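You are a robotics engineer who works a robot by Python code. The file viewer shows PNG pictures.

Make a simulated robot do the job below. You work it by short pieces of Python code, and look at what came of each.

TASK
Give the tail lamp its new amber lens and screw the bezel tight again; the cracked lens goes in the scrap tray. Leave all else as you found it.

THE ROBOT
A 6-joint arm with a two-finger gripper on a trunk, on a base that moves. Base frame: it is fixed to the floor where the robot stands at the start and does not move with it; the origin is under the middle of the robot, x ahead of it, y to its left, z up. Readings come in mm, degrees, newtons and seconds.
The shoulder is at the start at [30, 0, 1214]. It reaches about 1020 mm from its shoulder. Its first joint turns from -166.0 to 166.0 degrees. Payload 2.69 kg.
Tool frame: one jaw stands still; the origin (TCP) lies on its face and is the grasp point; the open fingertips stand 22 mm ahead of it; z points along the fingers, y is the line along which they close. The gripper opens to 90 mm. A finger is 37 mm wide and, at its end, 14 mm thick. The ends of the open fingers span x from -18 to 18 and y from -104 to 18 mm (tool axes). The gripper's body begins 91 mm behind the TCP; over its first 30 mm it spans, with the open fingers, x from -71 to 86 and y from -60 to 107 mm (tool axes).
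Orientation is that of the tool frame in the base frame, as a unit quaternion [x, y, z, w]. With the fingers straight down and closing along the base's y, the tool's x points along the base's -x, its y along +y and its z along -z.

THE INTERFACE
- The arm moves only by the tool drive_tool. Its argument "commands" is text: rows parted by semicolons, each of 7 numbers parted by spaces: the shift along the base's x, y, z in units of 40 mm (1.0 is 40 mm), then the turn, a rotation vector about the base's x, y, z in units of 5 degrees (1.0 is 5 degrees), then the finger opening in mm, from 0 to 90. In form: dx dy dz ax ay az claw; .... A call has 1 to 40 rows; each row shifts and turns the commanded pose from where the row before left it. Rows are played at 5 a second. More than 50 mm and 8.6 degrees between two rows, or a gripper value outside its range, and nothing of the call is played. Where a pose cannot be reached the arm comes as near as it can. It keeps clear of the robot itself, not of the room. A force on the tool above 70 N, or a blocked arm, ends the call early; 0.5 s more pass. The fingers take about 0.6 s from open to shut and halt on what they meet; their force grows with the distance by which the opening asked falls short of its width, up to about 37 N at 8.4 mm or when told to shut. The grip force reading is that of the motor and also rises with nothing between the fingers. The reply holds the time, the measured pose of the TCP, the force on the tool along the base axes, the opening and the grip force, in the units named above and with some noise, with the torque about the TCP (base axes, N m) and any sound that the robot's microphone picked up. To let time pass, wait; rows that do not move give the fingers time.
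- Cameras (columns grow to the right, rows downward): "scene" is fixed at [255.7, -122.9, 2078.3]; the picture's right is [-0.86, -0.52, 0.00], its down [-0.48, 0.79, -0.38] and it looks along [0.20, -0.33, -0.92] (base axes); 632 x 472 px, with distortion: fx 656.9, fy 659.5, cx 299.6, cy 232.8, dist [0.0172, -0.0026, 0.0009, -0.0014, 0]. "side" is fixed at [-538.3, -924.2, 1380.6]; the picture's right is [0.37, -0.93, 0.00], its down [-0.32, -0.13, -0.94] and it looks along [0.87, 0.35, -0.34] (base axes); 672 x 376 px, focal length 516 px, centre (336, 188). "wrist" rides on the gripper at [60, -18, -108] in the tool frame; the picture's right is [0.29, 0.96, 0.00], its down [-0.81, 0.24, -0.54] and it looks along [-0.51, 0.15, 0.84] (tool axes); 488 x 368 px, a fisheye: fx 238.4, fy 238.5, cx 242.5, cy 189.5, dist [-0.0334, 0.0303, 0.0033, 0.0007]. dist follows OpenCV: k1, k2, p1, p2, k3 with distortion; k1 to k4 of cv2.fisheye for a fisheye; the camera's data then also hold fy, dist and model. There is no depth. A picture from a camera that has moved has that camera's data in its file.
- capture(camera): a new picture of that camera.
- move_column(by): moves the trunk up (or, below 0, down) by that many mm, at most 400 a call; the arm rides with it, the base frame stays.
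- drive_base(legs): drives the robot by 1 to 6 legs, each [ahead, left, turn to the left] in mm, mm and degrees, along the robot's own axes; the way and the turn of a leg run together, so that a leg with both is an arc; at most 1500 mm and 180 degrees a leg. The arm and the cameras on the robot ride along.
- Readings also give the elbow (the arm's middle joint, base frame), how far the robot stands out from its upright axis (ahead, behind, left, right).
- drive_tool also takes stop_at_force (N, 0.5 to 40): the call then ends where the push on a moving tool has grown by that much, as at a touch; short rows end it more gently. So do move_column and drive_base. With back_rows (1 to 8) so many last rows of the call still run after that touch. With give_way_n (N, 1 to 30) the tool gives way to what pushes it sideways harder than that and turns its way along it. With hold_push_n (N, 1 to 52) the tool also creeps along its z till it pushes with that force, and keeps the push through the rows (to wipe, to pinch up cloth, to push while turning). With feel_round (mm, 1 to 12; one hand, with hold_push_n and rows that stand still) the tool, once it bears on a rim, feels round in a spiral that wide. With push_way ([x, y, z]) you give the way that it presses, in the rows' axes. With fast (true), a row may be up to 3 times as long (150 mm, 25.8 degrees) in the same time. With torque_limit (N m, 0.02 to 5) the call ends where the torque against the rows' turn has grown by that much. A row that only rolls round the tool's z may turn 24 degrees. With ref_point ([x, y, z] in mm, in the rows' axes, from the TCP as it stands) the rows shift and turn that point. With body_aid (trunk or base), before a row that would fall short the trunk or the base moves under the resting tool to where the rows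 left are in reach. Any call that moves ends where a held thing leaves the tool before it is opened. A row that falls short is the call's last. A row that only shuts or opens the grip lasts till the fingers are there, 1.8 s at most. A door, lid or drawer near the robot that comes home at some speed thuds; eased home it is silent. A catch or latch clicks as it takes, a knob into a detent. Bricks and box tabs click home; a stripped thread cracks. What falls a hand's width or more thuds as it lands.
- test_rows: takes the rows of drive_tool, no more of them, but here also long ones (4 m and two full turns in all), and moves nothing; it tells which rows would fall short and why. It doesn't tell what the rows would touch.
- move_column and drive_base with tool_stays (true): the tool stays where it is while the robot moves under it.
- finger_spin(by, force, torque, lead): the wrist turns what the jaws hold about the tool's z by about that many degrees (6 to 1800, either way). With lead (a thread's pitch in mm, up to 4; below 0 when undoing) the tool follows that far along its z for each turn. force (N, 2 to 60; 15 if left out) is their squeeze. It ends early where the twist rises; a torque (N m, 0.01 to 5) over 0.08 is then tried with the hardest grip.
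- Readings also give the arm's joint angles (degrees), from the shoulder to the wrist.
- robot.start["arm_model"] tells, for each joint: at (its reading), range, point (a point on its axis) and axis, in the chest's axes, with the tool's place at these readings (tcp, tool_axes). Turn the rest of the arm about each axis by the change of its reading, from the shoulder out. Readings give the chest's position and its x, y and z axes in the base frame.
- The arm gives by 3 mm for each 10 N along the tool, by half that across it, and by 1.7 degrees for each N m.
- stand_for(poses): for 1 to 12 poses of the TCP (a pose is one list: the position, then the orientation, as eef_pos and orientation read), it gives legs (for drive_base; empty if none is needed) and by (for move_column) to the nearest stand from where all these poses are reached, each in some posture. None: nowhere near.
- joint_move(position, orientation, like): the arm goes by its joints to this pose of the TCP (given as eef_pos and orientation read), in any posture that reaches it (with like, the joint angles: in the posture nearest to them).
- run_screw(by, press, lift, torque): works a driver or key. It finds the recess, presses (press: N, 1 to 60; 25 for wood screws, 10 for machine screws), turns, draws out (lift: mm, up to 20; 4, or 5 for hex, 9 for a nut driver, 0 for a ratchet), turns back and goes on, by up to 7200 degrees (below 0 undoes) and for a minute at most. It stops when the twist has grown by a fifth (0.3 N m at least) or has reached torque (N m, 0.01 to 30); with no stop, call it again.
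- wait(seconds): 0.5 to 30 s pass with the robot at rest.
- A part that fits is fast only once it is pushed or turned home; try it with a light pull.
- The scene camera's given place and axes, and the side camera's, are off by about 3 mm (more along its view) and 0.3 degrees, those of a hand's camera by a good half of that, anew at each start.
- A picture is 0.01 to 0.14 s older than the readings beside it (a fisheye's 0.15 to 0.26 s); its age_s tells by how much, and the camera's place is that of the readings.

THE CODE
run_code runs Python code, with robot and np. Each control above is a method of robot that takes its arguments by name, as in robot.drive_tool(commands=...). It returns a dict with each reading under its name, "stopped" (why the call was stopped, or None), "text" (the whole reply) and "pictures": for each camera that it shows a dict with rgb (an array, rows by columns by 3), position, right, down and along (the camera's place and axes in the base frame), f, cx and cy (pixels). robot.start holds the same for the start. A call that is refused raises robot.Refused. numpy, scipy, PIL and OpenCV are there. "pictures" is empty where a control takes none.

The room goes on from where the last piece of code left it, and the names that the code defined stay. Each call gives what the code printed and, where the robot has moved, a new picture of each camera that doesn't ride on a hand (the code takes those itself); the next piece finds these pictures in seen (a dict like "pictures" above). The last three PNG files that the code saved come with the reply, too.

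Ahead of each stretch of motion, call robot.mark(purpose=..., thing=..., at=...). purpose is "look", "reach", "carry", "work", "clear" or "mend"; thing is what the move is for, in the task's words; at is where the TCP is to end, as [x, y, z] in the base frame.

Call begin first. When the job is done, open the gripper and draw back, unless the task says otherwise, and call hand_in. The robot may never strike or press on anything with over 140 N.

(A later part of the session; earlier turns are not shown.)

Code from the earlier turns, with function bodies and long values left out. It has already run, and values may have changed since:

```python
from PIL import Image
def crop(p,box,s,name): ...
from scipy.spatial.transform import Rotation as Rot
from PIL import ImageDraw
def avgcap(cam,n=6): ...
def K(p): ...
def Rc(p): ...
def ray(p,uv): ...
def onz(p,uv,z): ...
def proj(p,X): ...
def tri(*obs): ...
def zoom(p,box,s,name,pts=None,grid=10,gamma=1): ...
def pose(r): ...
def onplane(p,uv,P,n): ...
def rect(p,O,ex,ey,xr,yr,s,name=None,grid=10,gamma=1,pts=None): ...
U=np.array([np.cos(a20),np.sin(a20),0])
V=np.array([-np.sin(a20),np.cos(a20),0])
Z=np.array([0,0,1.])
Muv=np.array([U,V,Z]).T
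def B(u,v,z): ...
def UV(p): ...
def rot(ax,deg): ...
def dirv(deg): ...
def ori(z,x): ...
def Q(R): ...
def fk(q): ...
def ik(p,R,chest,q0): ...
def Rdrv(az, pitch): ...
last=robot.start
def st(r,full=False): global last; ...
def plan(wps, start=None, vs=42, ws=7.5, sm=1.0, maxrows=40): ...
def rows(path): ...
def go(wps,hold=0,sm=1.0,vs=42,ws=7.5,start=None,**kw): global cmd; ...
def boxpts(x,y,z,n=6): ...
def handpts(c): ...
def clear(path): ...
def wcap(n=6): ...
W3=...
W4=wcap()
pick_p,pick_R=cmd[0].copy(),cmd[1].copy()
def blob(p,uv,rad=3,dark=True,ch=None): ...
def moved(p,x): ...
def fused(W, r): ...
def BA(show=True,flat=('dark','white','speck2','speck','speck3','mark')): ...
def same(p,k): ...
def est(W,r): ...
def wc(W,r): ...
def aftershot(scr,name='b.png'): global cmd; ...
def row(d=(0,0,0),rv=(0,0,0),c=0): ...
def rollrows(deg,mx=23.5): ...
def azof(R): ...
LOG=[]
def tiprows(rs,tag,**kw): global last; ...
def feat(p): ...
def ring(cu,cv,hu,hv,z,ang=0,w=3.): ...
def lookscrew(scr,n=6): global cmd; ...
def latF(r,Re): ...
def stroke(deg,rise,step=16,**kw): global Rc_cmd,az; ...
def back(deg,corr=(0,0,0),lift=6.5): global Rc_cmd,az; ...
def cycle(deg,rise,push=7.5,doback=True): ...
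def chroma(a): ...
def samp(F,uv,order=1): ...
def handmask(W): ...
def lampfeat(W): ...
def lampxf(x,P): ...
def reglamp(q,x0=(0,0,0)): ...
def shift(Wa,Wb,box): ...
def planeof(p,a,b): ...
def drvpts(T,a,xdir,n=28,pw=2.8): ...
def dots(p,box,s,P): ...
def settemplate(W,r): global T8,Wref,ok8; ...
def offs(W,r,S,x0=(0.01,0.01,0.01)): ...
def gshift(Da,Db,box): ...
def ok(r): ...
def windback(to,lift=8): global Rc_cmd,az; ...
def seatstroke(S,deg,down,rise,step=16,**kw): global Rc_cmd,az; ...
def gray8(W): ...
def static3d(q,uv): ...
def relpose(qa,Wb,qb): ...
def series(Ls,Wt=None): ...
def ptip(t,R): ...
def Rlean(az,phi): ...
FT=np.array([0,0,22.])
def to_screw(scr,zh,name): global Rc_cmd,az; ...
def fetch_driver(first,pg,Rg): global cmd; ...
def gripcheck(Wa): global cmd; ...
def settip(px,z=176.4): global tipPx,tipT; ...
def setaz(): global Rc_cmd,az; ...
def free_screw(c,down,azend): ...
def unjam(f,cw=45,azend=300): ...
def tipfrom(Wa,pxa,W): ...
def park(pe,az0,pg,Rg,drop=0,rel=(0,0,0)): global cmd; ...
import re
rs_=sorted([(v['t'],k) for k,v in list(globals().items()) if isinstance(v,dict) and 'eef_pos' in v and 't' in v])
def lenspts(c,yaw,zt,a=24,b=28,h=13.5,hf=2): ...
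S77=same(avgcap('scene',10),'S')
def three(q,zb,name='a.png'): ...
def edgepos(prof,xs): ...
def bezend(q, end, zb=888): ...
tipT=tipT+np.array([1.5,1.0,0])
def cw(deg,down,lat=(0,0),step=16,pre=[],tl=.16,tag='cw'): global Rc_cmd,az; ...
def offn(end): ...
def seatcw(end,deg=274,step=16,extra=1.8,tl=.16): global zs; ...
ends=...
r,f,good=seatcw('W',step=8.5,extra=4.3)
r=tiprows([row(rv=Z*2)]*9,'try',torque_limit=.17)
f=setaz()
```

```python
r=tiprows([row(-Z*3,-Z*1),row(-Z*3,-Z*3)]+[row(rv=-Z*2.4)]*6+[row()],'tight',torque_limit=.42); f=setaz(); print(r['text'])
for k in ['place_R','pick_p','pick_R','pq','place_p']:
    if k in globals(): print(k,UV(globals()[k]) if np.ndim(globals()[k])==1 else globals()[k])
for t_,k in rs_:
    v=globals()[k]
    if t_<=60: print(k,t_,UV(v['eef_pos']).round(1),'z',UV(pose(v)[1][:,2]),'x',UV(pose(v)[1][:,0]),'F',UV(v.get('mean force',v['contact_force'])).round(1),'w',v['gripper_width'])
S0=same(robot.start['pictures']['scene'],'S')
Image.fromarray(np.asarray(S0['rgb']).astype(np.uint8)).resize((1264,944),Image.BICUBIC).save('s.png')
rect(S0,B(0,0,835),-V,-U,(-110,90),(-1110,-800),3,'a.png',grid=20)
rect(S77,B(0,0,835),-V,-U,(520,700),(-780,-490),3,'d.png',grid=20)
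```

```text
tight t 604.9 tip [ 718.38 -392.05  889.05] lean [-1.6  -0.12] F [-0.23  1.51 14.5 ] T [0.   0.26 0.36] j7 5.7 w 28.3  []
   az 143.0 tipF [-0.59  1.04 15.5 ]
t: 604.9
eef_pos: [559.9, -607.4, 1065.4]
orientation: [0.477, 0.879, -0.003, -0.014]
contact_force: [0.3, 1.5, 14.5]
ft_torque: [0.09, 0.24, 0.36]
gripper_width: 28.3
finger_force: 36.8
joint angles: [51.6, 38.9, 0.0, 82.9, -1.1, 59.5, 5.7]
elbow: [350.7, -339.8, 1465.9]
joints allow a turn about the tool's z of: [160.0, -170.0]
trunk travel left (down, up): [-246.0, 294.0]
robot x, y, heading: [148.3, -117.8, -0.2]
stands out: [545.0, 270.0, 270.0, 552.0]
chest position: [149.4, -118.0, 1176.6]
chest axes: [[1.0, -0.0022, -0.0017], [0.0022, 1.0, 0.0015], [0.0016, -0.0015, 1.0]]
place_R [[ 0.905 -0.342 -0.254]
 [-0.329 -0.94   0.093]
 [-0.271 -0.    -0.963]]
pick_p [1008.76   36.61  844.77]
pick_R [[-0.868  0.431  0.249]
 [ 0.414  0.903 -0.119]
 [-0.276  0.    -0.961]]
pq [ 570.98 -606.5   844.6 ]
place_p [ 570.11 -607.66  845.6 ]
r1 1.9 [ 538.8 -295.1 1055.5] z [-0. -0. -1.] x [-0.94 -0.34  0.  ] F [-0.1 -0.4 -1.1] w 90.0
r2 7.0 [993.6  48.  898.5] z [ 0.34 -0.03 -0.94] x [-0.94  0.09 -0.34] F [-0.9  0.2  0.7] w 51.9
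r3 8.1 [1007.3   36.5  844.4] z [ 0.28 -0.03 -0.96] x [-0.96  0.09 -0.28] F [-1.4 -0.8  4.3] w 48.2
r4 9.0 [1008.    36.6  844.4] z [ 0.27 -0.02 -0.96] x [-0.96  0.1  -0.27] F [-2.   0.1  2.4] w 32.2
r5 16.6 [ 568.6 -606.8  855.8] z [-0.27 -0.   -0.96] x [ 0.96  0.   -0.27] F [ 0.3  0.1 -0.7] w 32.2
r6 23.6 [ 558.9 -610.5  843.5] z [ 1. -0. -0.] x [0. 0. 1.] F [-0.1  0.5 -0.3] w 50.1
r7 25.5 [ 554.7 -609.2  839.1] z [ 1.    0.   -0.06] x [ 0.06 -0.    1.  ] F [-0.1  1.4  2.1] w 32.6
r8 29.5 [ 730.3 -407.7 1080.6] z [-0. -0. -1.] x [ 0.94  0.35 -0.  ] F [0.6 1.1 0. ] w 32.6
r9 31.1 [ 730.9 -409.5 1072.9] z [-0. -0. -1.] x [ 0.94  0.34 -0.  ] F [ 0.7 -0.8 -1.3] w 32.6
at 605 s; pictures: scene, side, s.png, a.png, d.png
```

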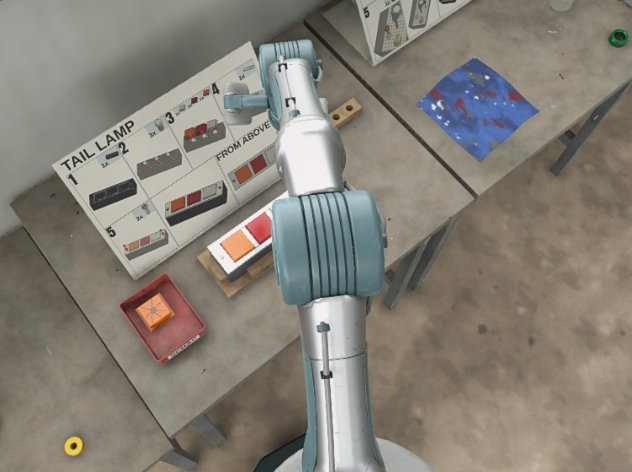

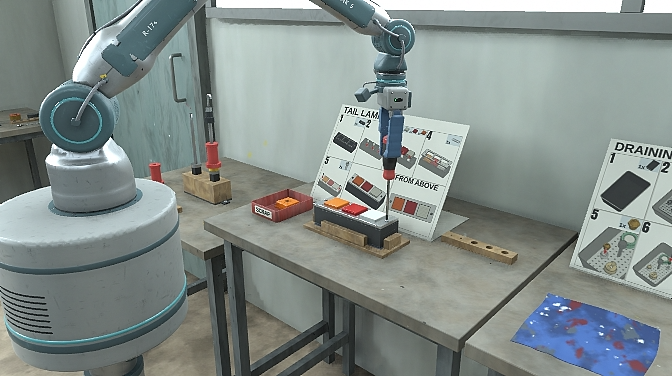

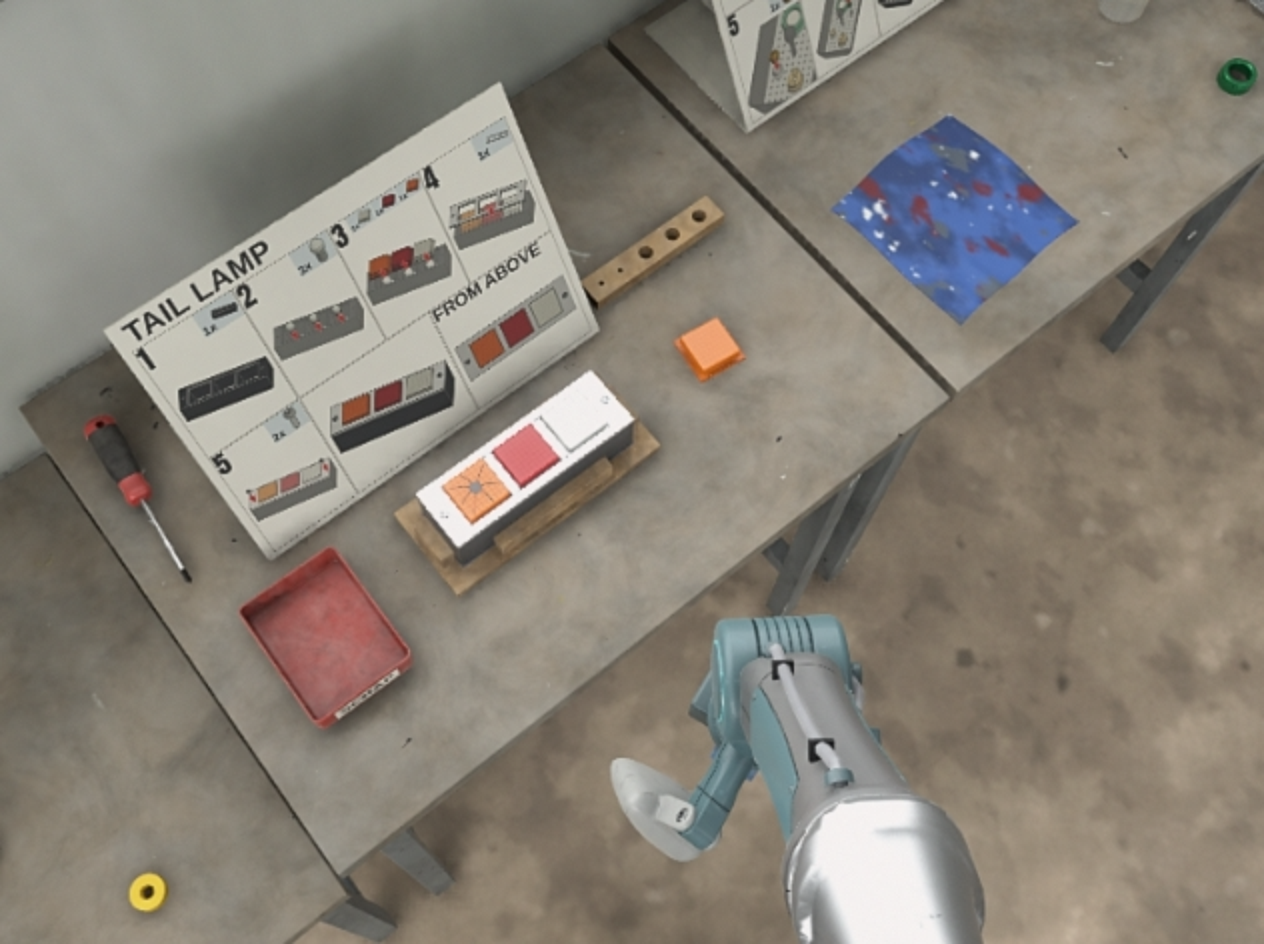

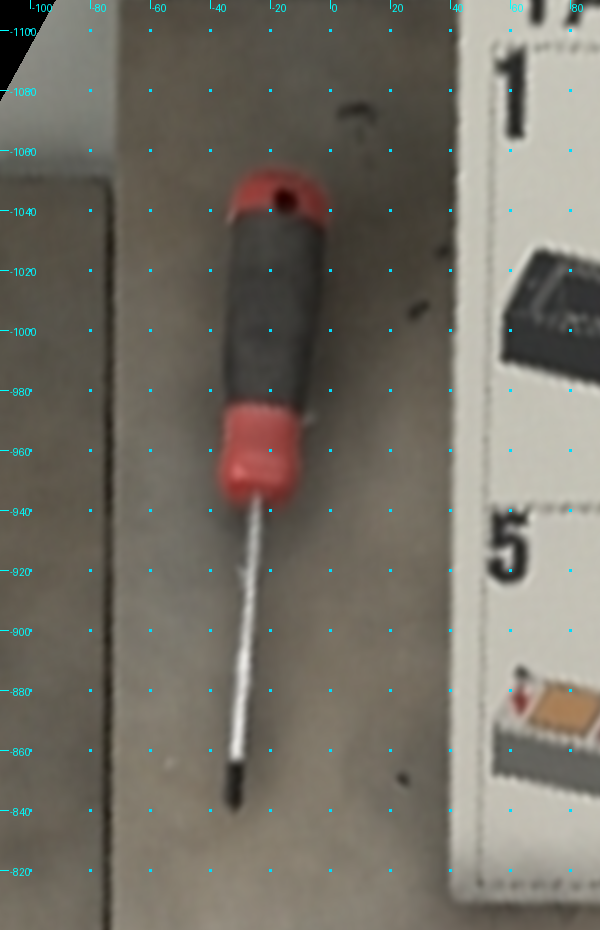

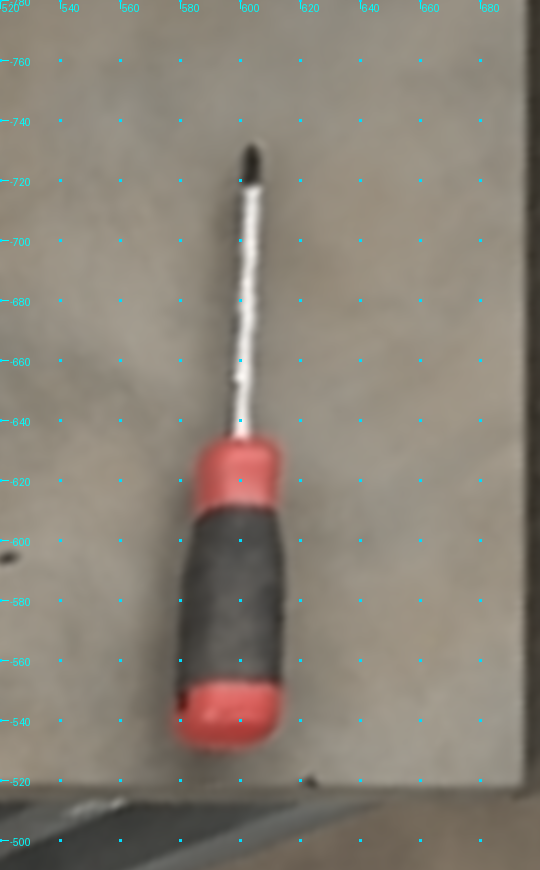

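```python
Ws=[('L13',LOG[13][4]),('L14',LOG[14][4]),('L15',LOG[15][4])]+[(k,globals()[k]) for k in ('W19','W20','W21','W2','W3','W6') if k in globals()]
ims=[]
for k,W_ in Ws:
    im=Image.fromarray(np.asarray(W_['rgb']).astype(np.uint8)); ImageDraw.Draw(im).text((40,4),k,fill=(255,0,0)); ims.append(np.array(im))
while len(ims)%3: ims.append(ims[0]*0)
Image.fromarray(np.vstack([np.hstack(ims[i:i+3]) for i in range(0,len(ims),3)])).save('a.png')
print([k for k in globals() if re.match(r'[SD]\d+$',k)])
```

```text
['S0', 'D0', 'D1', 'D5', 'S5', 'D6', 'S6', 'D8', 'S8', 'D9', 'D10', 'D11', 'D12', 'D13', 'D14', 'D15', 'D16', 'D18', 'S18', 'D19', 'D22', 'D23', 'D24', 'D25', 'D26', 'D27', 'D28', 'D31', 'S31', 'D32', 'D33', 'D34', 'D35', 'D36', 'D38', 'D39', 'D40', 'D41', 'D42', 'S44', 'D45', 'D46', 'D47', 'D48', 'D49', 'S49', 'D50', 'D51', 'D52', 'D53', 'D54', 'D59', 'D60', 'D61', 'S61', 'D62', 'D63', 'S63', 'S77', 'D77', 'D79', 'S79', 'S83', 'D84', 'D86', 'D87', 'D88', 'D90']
at 605 s; pictures: a.png
```

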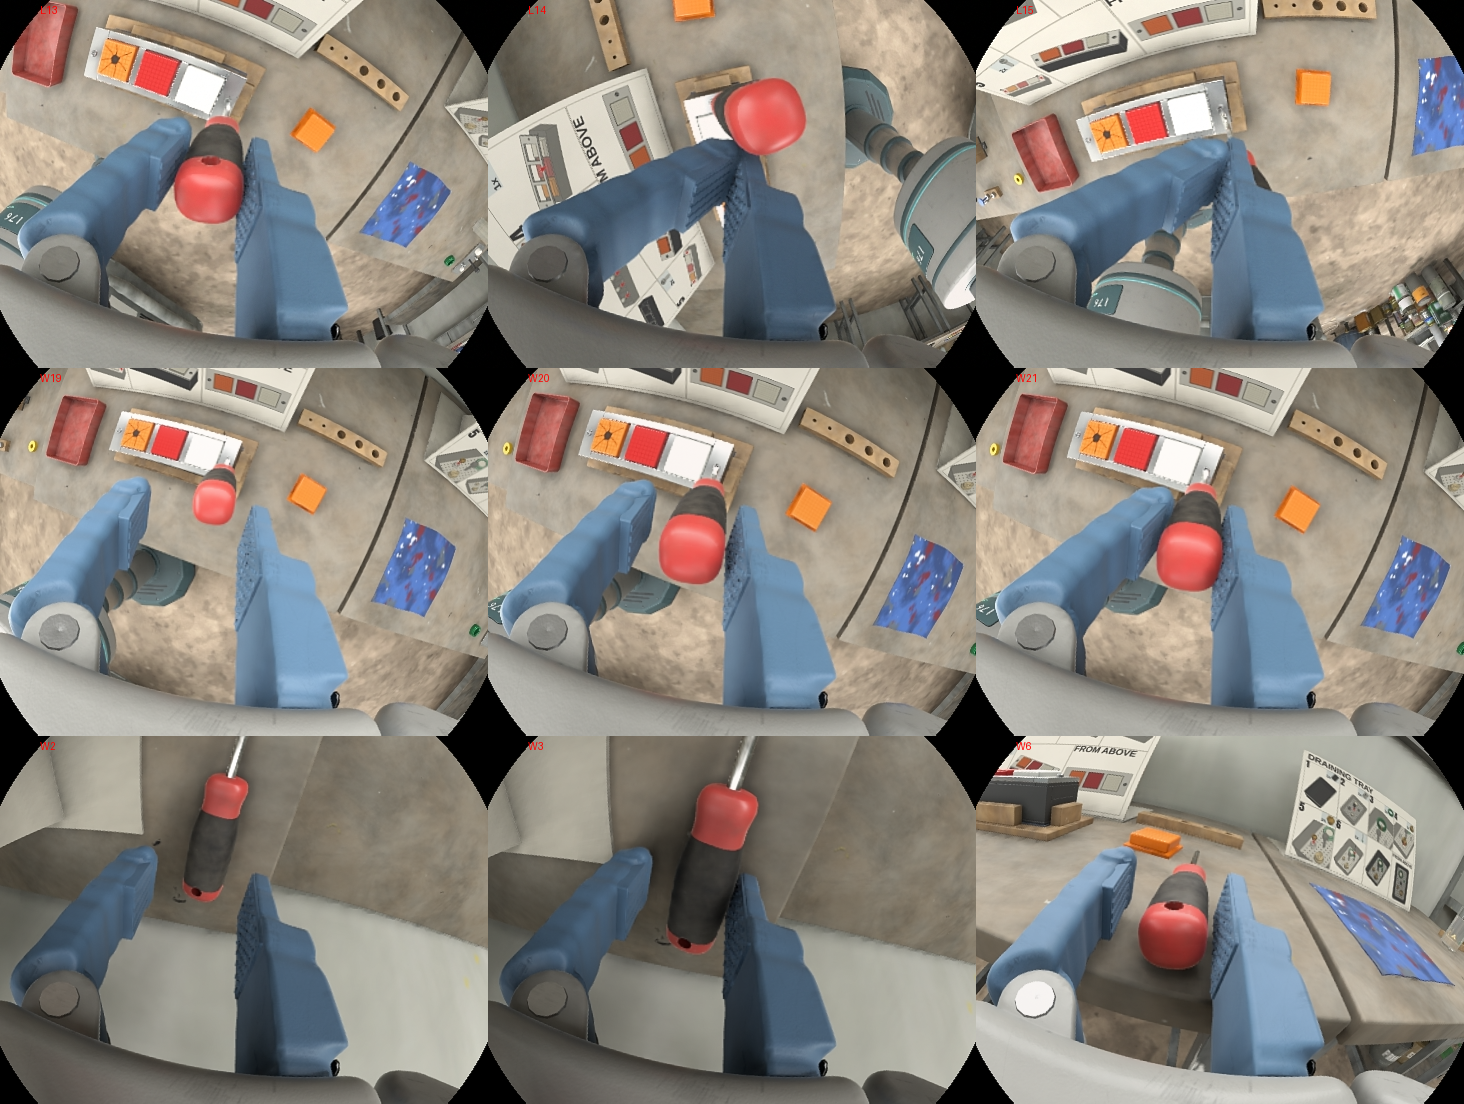

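```python
def rollz(R,a): return R@Rot.from_rotvec([0,0,np.radians(a)]).as_matrix()
Rk=rollz(Rdrv(0,87),90); print(UV(Rk[:,0]),UV(Rk[:,1]),UV(Rk[:,2]))
pk=B(515,-585,819.5)-Rk@FT
W=wcap(2); pe,Re=est(W,last); Re2=Rot.from_rotvec(np.radians(3.6)*Z).as_matrix()@Re; pe2=pe+Re@tipT-Re2@tipT
def parkwp(pe,Re): return [(pe+Z*22,Re,0,9),(ptip(B(705,-450,932),Rdrv(75,0)),Rdrv(75,0)),(ptip(B(700,-510,925),Rdrv(12,22)),Rdrv(12,22)),(B(540,-570,965),rollz(Rdrv(0,58),40)),(pk+B(0,0,50),Rk),(pk+Z*11,Rk,0,20)]
path=plan(parkwp(pe2,Re2),start=(pe2-Z*3,Re2,0),ws=12,vs=45); print(len(path),clear(path)); print([UV(p+R@tipT).round().astype(int).tolist() for p,R,c in path[::2]])
def tableclear(path):
    o=[]
    for p,R,c in path:
        X=(handpts(c)@R.T+p)@Muv; d=np.linalg.norm(np.c_[np.clip(522-X[:,0],0,None),np.clip(X[:,2]-821,0,None)],axis=1); o.append(int(d.min()))
    return o
print(tableclear(path))
print(robot.test_rows(commands='; '.join([row(pe2-pe,Z*4.4)]+rows(path)+[row(-Z*16),row(-U*60)]))['text'])
```

```text
[ 0. -1.  0.] [-0.05 -0.   -1.  ] [ 1.    0.   -0.05]
30 [109, 110, 114, 120, 123, 120, 120, 125, 134, 142, 142, 155, 182, 222, 240, 257, 270, 277, 281, 286, 294, 300, 305, 308, 311, 316, 319, 319, 318, 318]
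[[718, -392, 886], [718, -392, 894], [718, -394, 911], [711, -412, 918], [707, -431, 925], [704, -449, 931], [700, -460, 926], [700, -482, 924], [701, -508, 921], [705, -516, 901], [702, -540, 887], [694, -557, 879], [686, -565, 879], [671, -584, 874], [670, -586, 841]]
[218, 219, 226, 235, 243, 247, 250, 254, 258, 261, 264, 261, 256, 252, 247, 243, 232, 208, 183, 158, 133, 110, 91, 73, 57, 42, 27, 11, 7, 7]
every row is in reach
at 605 s; pictures: scene, side
```

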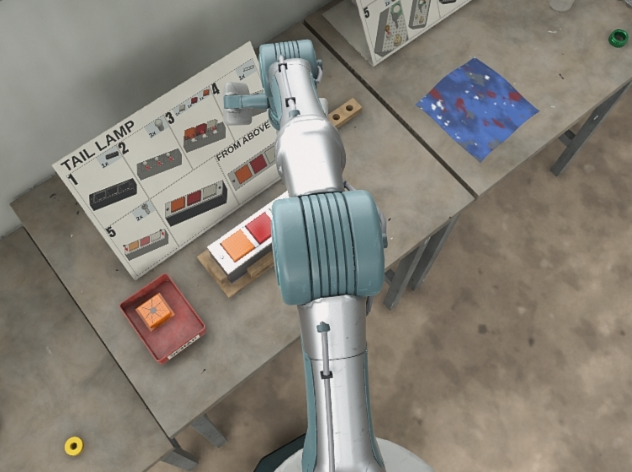

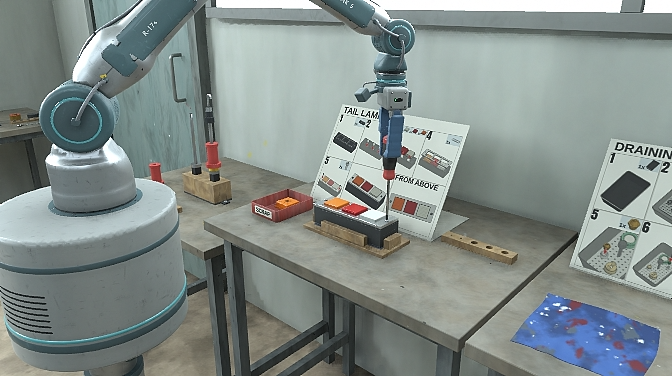

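```python
r=tiprows([row(Z*1.2,Z*2.2)]*2,'ease'); f=setaz(); assert ok(r) and abs(r['ft_torque'][2])<.12
W=wcap(2); pe,Re=est(W,r); cmd=(pe-Z*f[2]*.3,Re,0)
robot.mark(purpose='carry',thing='screwdriver',at=list(pk))
r91=go(parkwp(pe,Re),ws=12,vs=45,fast=True); assert ok(r91)
W91=wcap(4); q91=wc(W91,r91); pe,Re=est(W91,r91); print('fixed tip',UV(pe+Re@FT),'tip',UV(pe+Re@tipT))
rect(q91,B(0,0,820.5),-V,-U,(520,700),(-620,-490),5,'a.png',grid=10)
Image.fromarray(W91['rgb'].astype(np.uint8)).resize((976,736),Image.BICUBIC).save('w.png')
S91=same(avgcap('scene',8),'S'); rect(S91,B(0,0,828),-V,-U,(500,700),(-700,-440),3.5,'s.png',grid=20)
```

```text
ease t 605.6 tip [ 718.95 -392.31  888.99] lean [-1.32  0.  ] F [-0.02 -0.54  9.8 ] T [ 0.03  0.03 -0.05] j7 2.0 w 28.3  []
   az 146.5 tipF [ 0.36  0.89 10.8 ]
t 612.4 uvz [ 491.73 -583.51  831.6 ] z [ 0.998  0.001 -0.054] x [ 0.001 -1.     0.003] F [-0.18 -0.38  0.2 ] T [-0.01  0.09  0.03] w 28.3 ff 37.1 stop None
    joint angles: [104.9, 81.1, 0.0, 85.0, 94.0, 85.8, 103.5]
    joints allow a turn about the tool's z of: [60.0, -270.0]
   rows 29 err [-1.3   1.49 -0.05] [-0.2   0.11  0.08]
fixed tip [ 514.3  -584.24  830.3 ] tip [ 669.36 -584.58  838.2 ]
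at 612 s; pictures: scene, side, a.png, w.png, s.png
```

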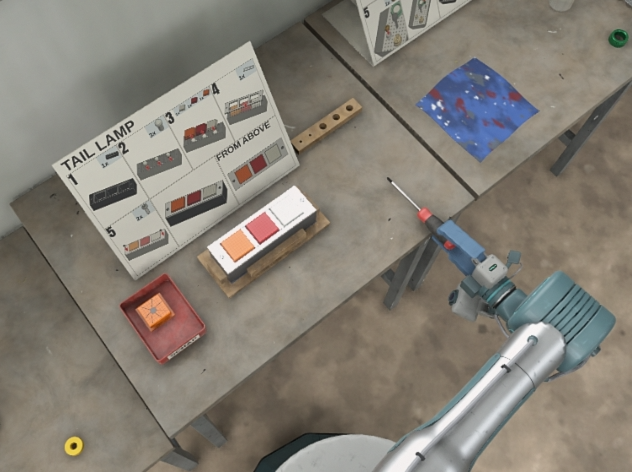

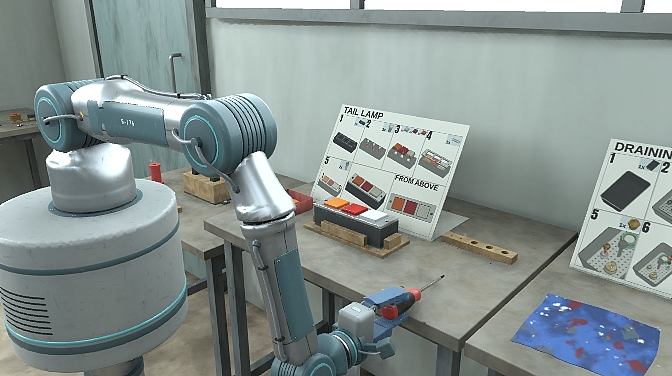

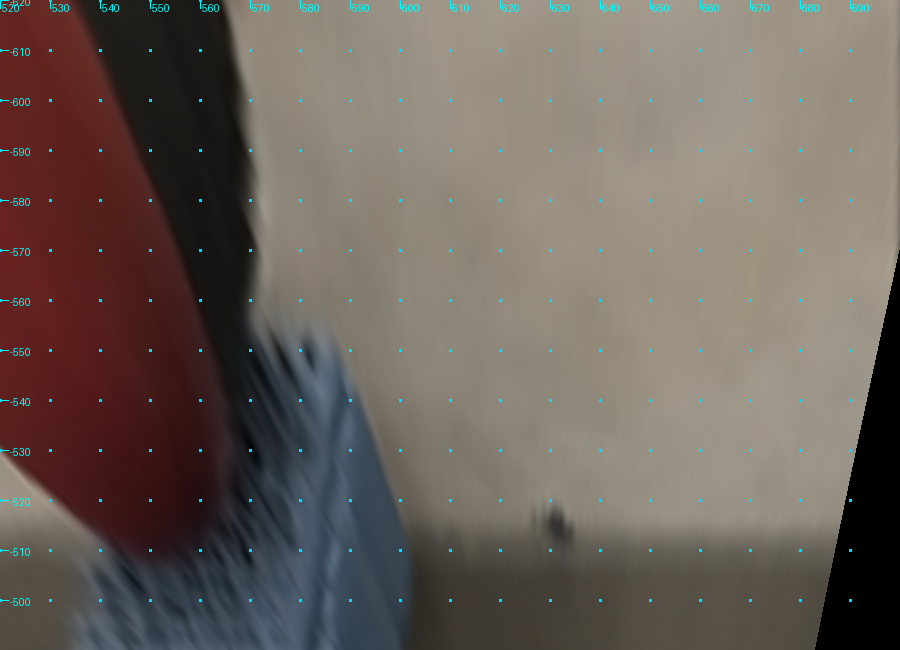

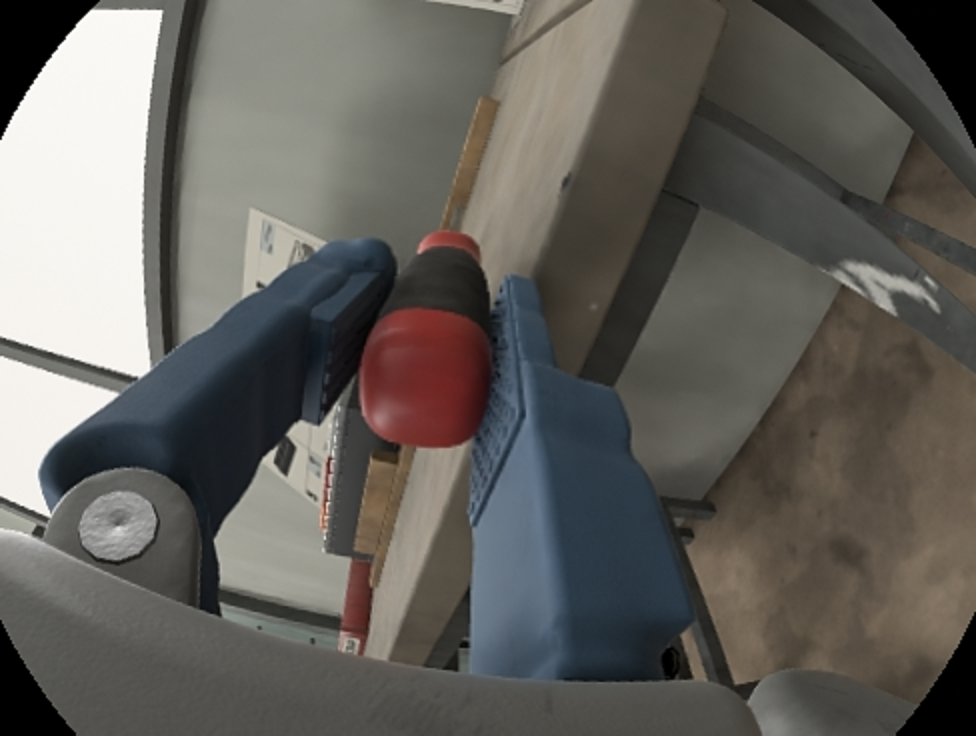

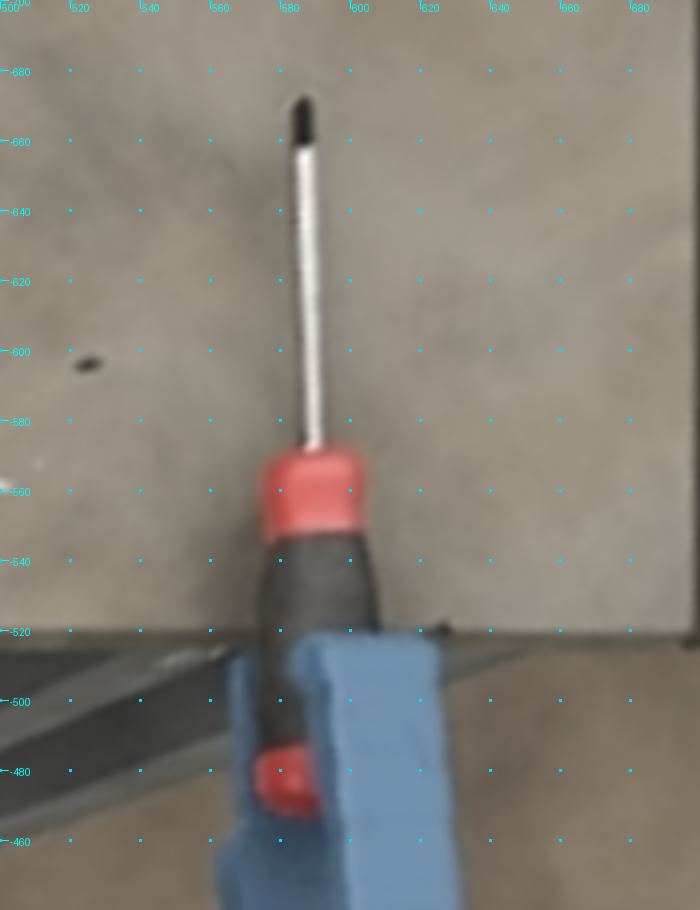

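```python
r92=st(robot.drive_tool(commands='; '.join([row(B(2.2,0,-2))]+[row(-Z*2)]*7),stop_at_force=2.5))
W92=wcap(3); pe,Re=est(W92,r92); print('fixed tip',UV(pe+Re@FT)); assert r92['stopped'] and (pe+Re@FT)[2]<822
robot.mark(purpose='clear',thing='screwdriver',at=list(pe-U*55))
r93=st(robot.drive_tool(commands='; '.join([row(c=28),row(c=32),row(-Z*1.5,c=36),row(-Z*2,c=40),row(c=40)])))
W93=wcap(3); pe,Re=est(W93,r93); print('fixed tip',UV(pe+Re@FT))
ims=[]
for W_ in (W92,W93):
    zoom(W_,(150,80,300,250),4.5,'w.png',grid=0); ims.append(np.array(Image.open('w.png')))
Image.fromarray(np.hstack(ims)).save('w.png')
S93=same(avgcap('scene',8),'S'); rect(S93,B(0,0,833),-V,-U,(500,700),(-700,-440),3.5,'s.png',grid=20)
```

```text
t 614.4 uvz [ 493.33 -583.24  820.8 ] z [ 0.998  0.001 -0.054] x [ 0.001 -1.     0.003] F [-0.09 -0.03 -0.1 ] T [0.02 0.02 0.04] w 28.3 ff 37.0 stop stopped in row 7: the force on the tool changed by as much as was asked; the commanded pose now lies on the row's line, as far along as the tool got
    joint angles: [104.6, 82.5, 0.0, 83.6, 94.3, 85.8, 103.5]
    joints allow a turn about the tool's z of: [60.0, -270.0]
    stopped in row 7: the force on the tool changed by as much as was asked; the commanded pose now lies on the row's line, as far along as the tool got
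fixed tip [ 515.86 -583.54  820.02]
t 615.7 uvz [ 494.18 -584.11  818.2 ] z [ 0.999  0.002 -0.047] x [ 0.002 -1.     0.005] F [ 0.62 -0.84 -0.7 ] T [-0.04 -0.01  0.02] w 40.2 ff 0.0 stop None
    joint angles: [104.6, 83.2, 0.0, 82.9, 94.4, 86.1, 103.3]
    joints allow a turn about the tool's z of: [60.0, -270.0]
fixed tip [ 516.54 -583.6   817.26]
at 616 s; pictures: scene, side, w.png, s.png
```

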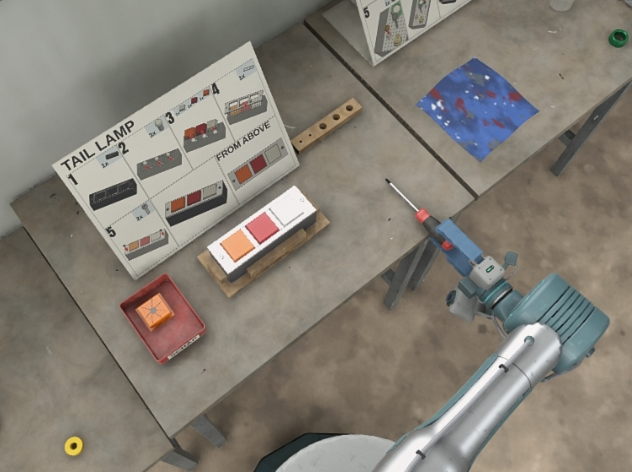

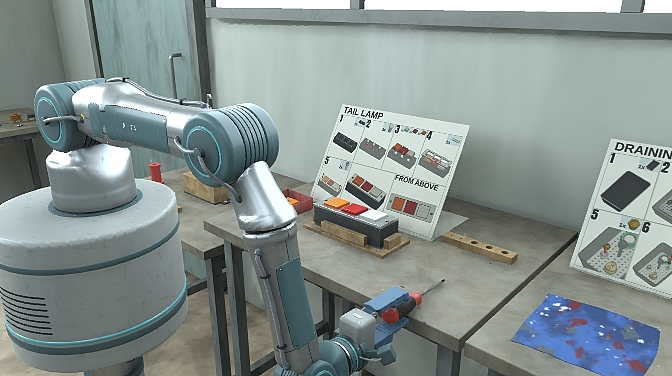

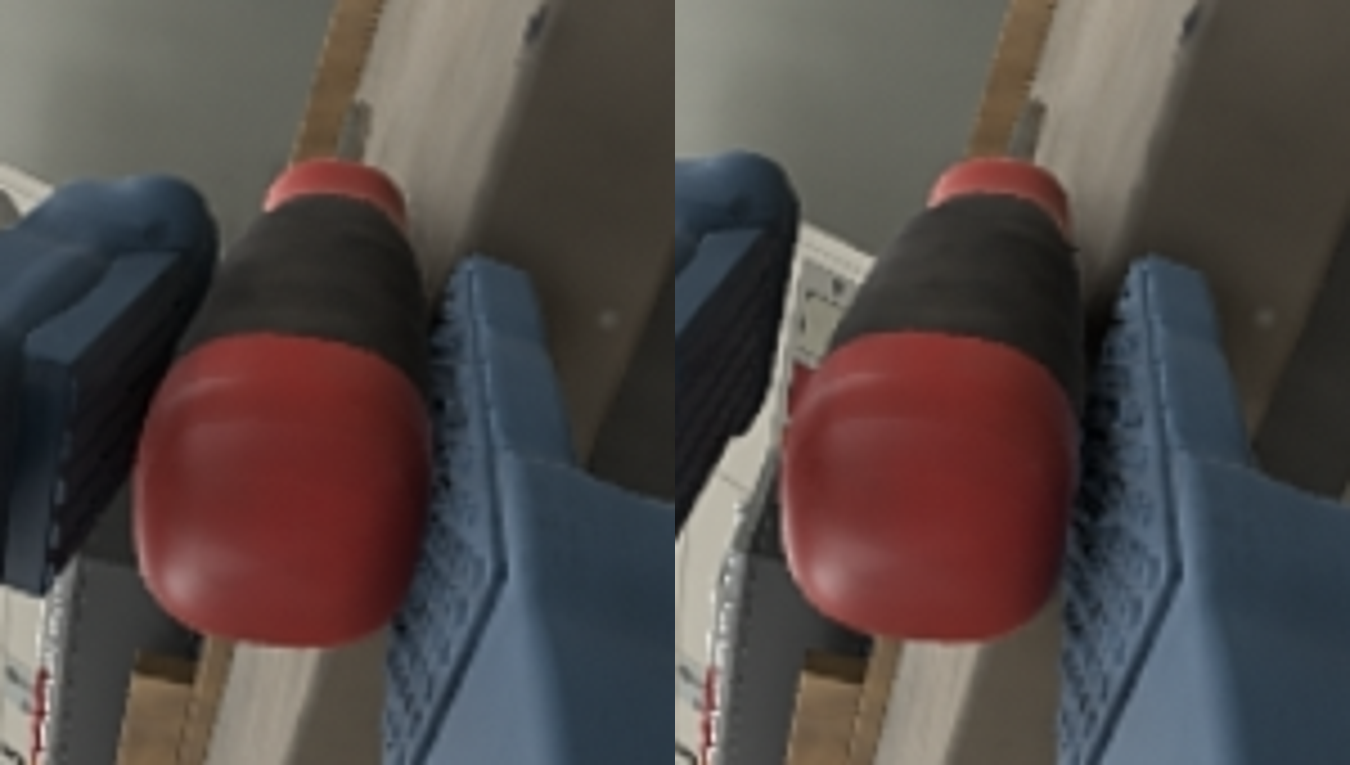

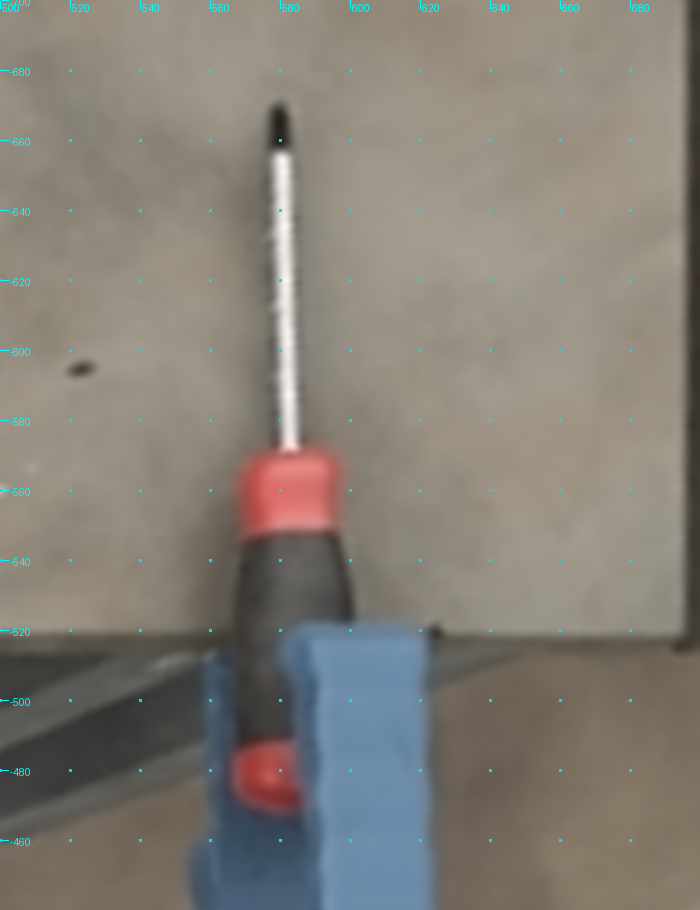

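```python
cmd=(pe,Re,40); Rg=Rdrv(.7,-16); pg=B(521,-599.5,845.3)
wp=[(pe+B(-8,0,-1.5),Re,44,6),(pe+B(-68,0,-1),Re,46,18),(B(420,-590,895),rollz(Rdrv(0,66),62),50),(B(485,-603,920),Rdrv(0,8),52),(pg+B(4,-6,52),Rg,52),(pg+B(2,-6,26),Rg,52,16)]
path=plan(wp,ws=10); drv=np.array([B(u,-583,835) for u in np.arange(484,560,4.)])
print([int(np.linalg.norm((handpts(c)@R.T+p)[:,None]-drv[None],axis=2).min()-15) for p,R,c in path]); print(tableclear(path))
t=robot.test_rows(commands='; '.join(rows(path)+[row(-Z*28)]))['text']; assert 'every row' in t,t
robot.mark(purpose='reach',thing='screwdriver',at=list(pg))
r94=go(wp,ws=10,fast=True); W94=wcap(3); q94=wc(W94,r94); pe,Re=est(W94,r94); print(UV(pe))
rect(q94,B(0,0,836),-V,-U,(520,650),(-690,-450),4,'a.png',grid=10)
Image.fromarray(W94['rgb'].astype(np.uint8)).resize((976,736),Image.BICUBIC).save('w.png')
```

```text
[2, 2, 2, 4, 4, 13, 22, 23, 30, 40, 44, 42, 41, 40, 41, 42, 43, 46, 47, 40, 30, 18, 10, 9]
[5, 6, 11, 23, 41, 58, 72, 77, 85, 95, 99, 94, 90, 87, 84, 82, 81, 80, 77, 65, 53, 39, 26, 24]
t 621.3 uvz [ 522.79 -606.58  869.9 ] z [-0.272 -0.001 -0.962] x [ 0.962  0.008 -0.272] F [-0.78  0.67 -0.5 ] T [-0.02 -0.03  0.02] w 51.7 ff 0.0 stop None
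    joint angles: [75.7, 61.6, 0.0, 72.6, -15.9, 55.7, 133.9]
    joints allow a turn about the tool's z of: [30.0, -300.0]
   rows 23 err [-0.21 -1.08 -1.4 ] [ 0.09 -0.23 -0.25]
[ 522.41 -606.71  870.06]
at 621 s; pictures: scene, side, a.png, w.png
```

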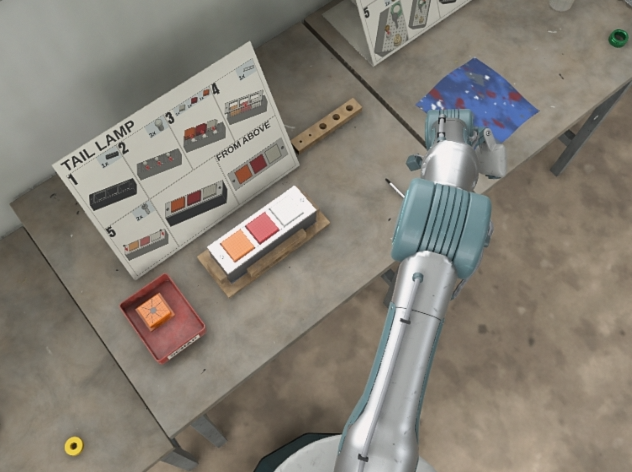

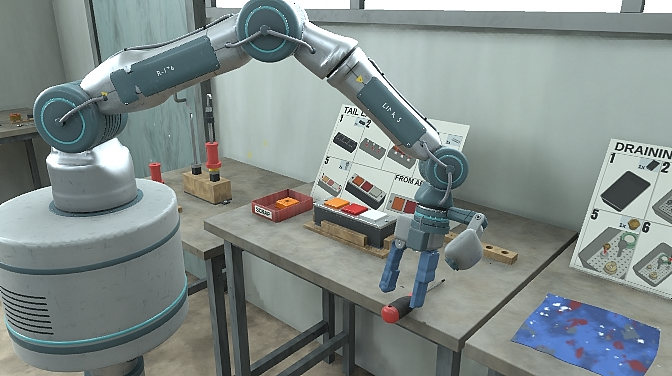

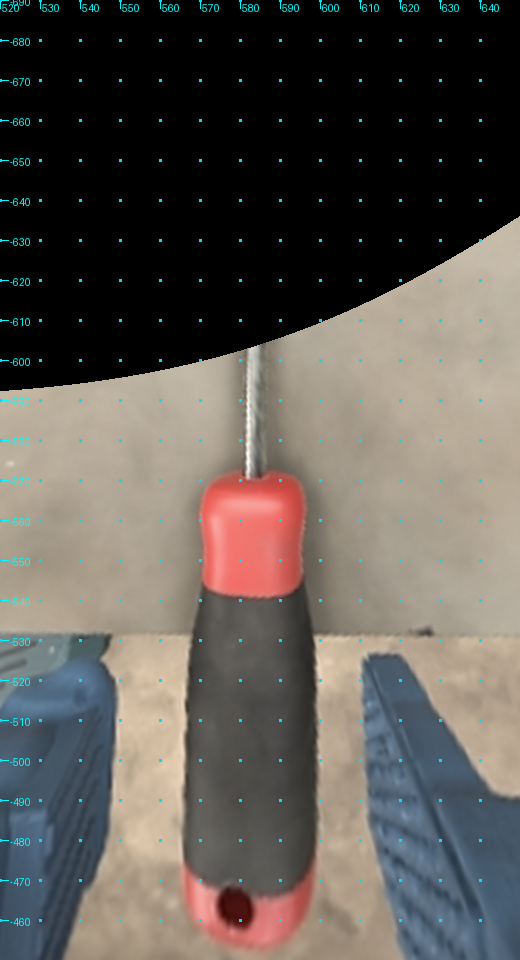

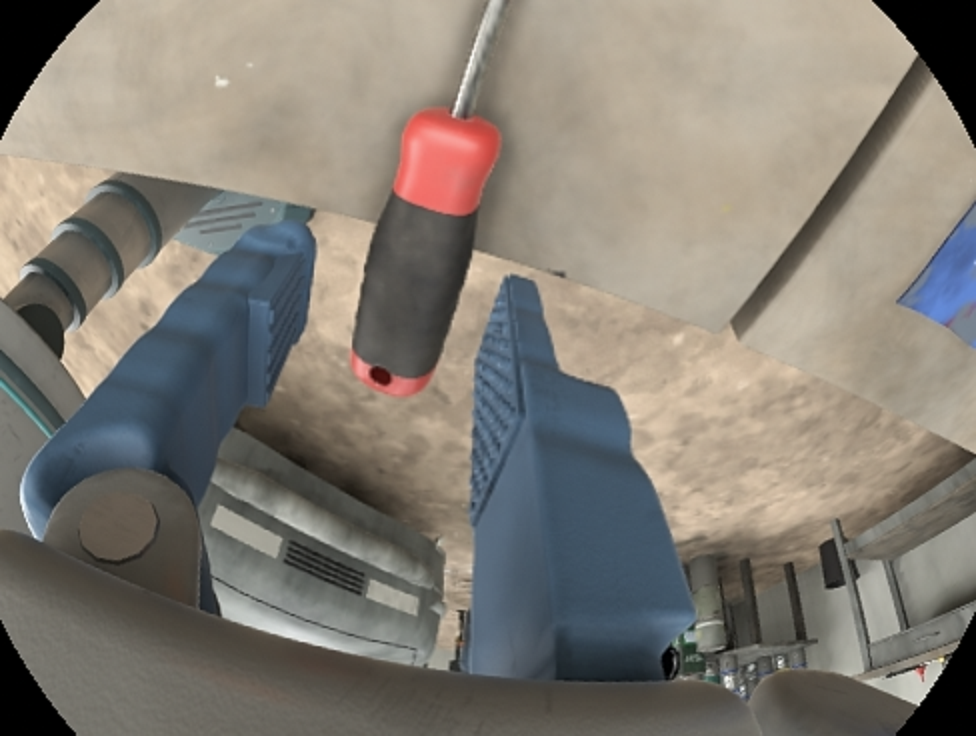

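```python
cmd=(pe,Re,52); Rg=Rdrv(-.3,-16); pg=B(521,-599.5,845.5)
r=go([(pg+B(0,-4,8),Rg,46,8),(pg,Rg,40,4)],sm=.5); assert np.linalg.norm(r['contact_force'])<6
r95=go([(pg,Rg,0)],sm=0,hold=2); W95=wcap(3); pe,Re=est(W95,r95); cmd=(pe,Re,0); assert 31<r95['gripper_width']<34
Image.fromarray(np.hstack([W4['rgb'] if 'W4' in globals() else W3['rgb'],W95['rgb']]).astype(np.uint8)).resize((1464,552),Image.BICUBIC).save('w.png')
Rp=pick_R; pf=pick_p+dirv(174.5)*6; tipT2=Re.T@(B(671,-582.5,828)-pe)
wpR=[(pe+B(0,3,40),Re,0,20),(pe+B(20,40,110),Rdrv(4,-16)),(B(575,-330,990),Rdrv(60,-16)),(B(720,50,1000),Rdrv(160,-16)),(B(880,62,965),Rp),(pf+B(-12,10,50),Rp),(pf+Z*9,Rp,0,18)]
path=plan(wpR); print(len(path),clear(path)); print([UV(p+R@tipT2).round().astype(int).tolist() for p,R,c in path[::2]+path[-1:]])
print(robot.test_rows(commands='; '.join(rows(path)+[row(-Z*14)]))['text'])
```

```text
t 622.9 uvz [ 521.3  -599.56  845.2 ] z [-0.28  -0.005 -0.96 ] x [ 0.96  -0.003 -0.28 ] F [-0.6  -1.28  2.3 ] T [-0.05  0.06 -0.02] w 41.5 ff 0.0 stop None
    joint angles: [75.1, 63.3, 0.0, 73.7, -17.0, 53.1, 136.3]
    joints allow a turn about the tool's z of: [30.0, -300.0]
   rows 6 err [ 0.3  -0.06 -0.3 ] [-0.32  0.29  0.22]
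t 624.0 uvz [ 521.37 -599.75  845.2 ] z [-0.283  0.001 -0.959] x [ 0.959 -0.002 -0.283] F [-2.02 -0.31  4.9 ] T [-0.01  0.07 -0.03] w 32.4 ff 36.8 stop None
    mean force: [-1.73, 0.45, 3.6]
    joint angles: [75.2, 63.6, 0.0, 73.1, -16.6, 53.8, 135.9]
    joints allow a turn about the tool's z of: [30.0, -300.0]
   rows 3 err [ 0.37 -0.25 -0.3 ] [-0.    0.46  0.18]
38 [228, 229, 236, 243, 246, 250, 249, 245, 227, 200, 185, 178, 174, 170, 165, 161, 160, 161, 164, 154, 146, 141, 140, 154, 161, 161, 163, 140, 100, 63, 40, 38, 29, 27, 26, 24, 23, 23]
[[671, -582, 828], [671, -581, 847], [680, -557, 901], [689, -486, 943], [682, -390, 952], [666, -300, 961], [644, -218, 970], [625, -146, 974], [608, -86, 976], [591, -36, 977], [577, 5, 979], [568, 37, 980], [565, 62, 982], [573, 82, 983], [639, 74, 968], [718, 61, 950], [788, 51, 911], [842, 42, 870], [851, 35, 840], [852, 34, 837]]
every row is in reach
at 624 s; pictures: scene, side, w.png
```

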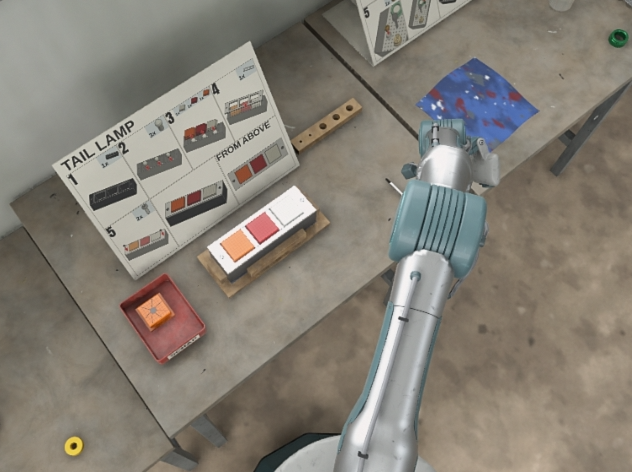

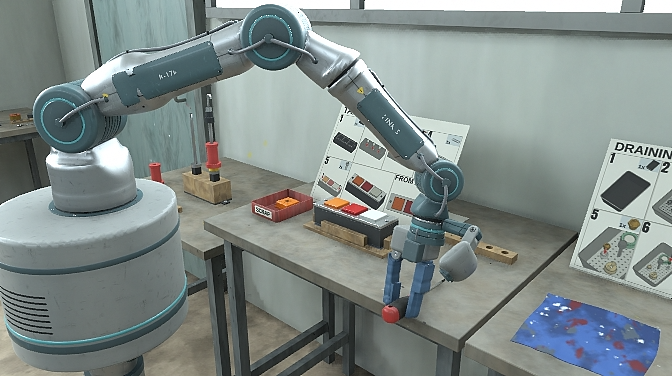

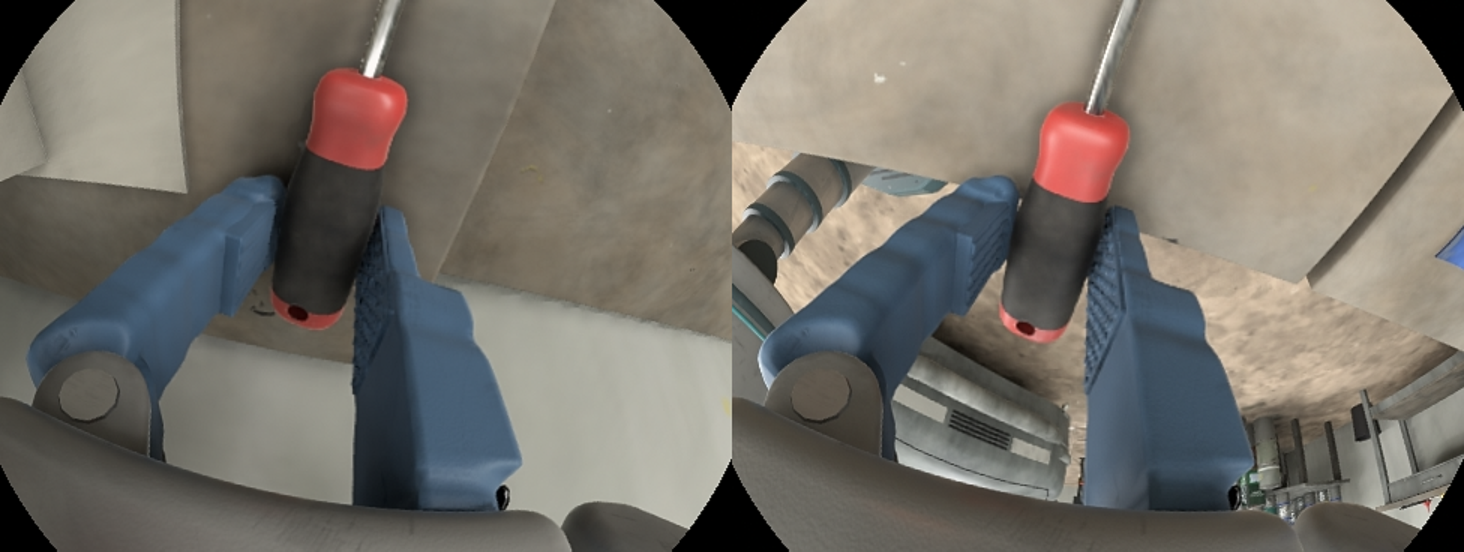

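```python
pf=pick_p+dirv(174.5)*12+V*1
wpR=wpR[:5]+[(pf+B(-12,10,50),Rp),(pf+Z*8,Rp,0,18)]
path=plan(wpR); print(min(clear(path))); t=robot.test_rows(commands='; '.join(rows(path)+[row(-Z*14)]))['text']; assert 'every row' in t,t
robot.mark(purpose='carry',thing='screwdriver',at=list(pf))
r96=go(wpR); assert ok(r96)
r97=go([(cmd[0]-Z*13,None,0,2)],sm=0,stop_at_force=2.5)
W97=wcap(3); pe,Re=est(W97,r97); print(UV(pe),UV(pf))
Image.fromarray(np.hstack([W4['rgb'],W97['rgb']]).astype(np.uint8)).resize((1464,552),Image.BICUBIC).save('w.png')
```

```text
23
t 631.7 uvz [996.93  38.28 852.8 ] z [ 0.27  -0.022 -0.963] x [-0.958  0.094 -0.271] F [ 0.04 -0.41  0.6 ] T [-0.01 -0.06  0.01] w 32.4 ff 36.9 stop None
    joint angles: [12.7, 71.5, 0.0, 53.4, -4.9, 39.5, 16.1]
    joints allow a turn about the tool's z of: [150.0, -190.0]
   rows 37 err [ 0.12 -0.48  0.03] [ 0.29  0.24 -0.01]
t 633.4 uvz [998.08  37.74 845.8 ] z [ 0.27  -0.022 -0.963] x [-0.958  0.094 -0.271] F [0.24 0.51 0.  ] T [ 0.02 -0.02 -0.01] w 32.4 ff 36.3 stop stopped in row 6: the force on the tool changed by as much as was asked; the commanded pose now lies on the row's line, as far along as the tool got
    joint angles: [12.7, 72.4, 0.0, 52.8, -4.9, 39.2, 16.1]
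    joints allow a turn about the tool's z of: [150.0, -190.0]
    stopped in row 6: the force on the tool changed by as much as was asked; the commanded pose now lies on the row's line, as far along as the tool got
   rows 7 err [ 1.27 -1.01  6.03] [ 0.29  0.24 -0.01]
[998.08  38.29 845.73] [996.81  38.76 844.77]
at 633 s; pictures: scene, side, w.png
```

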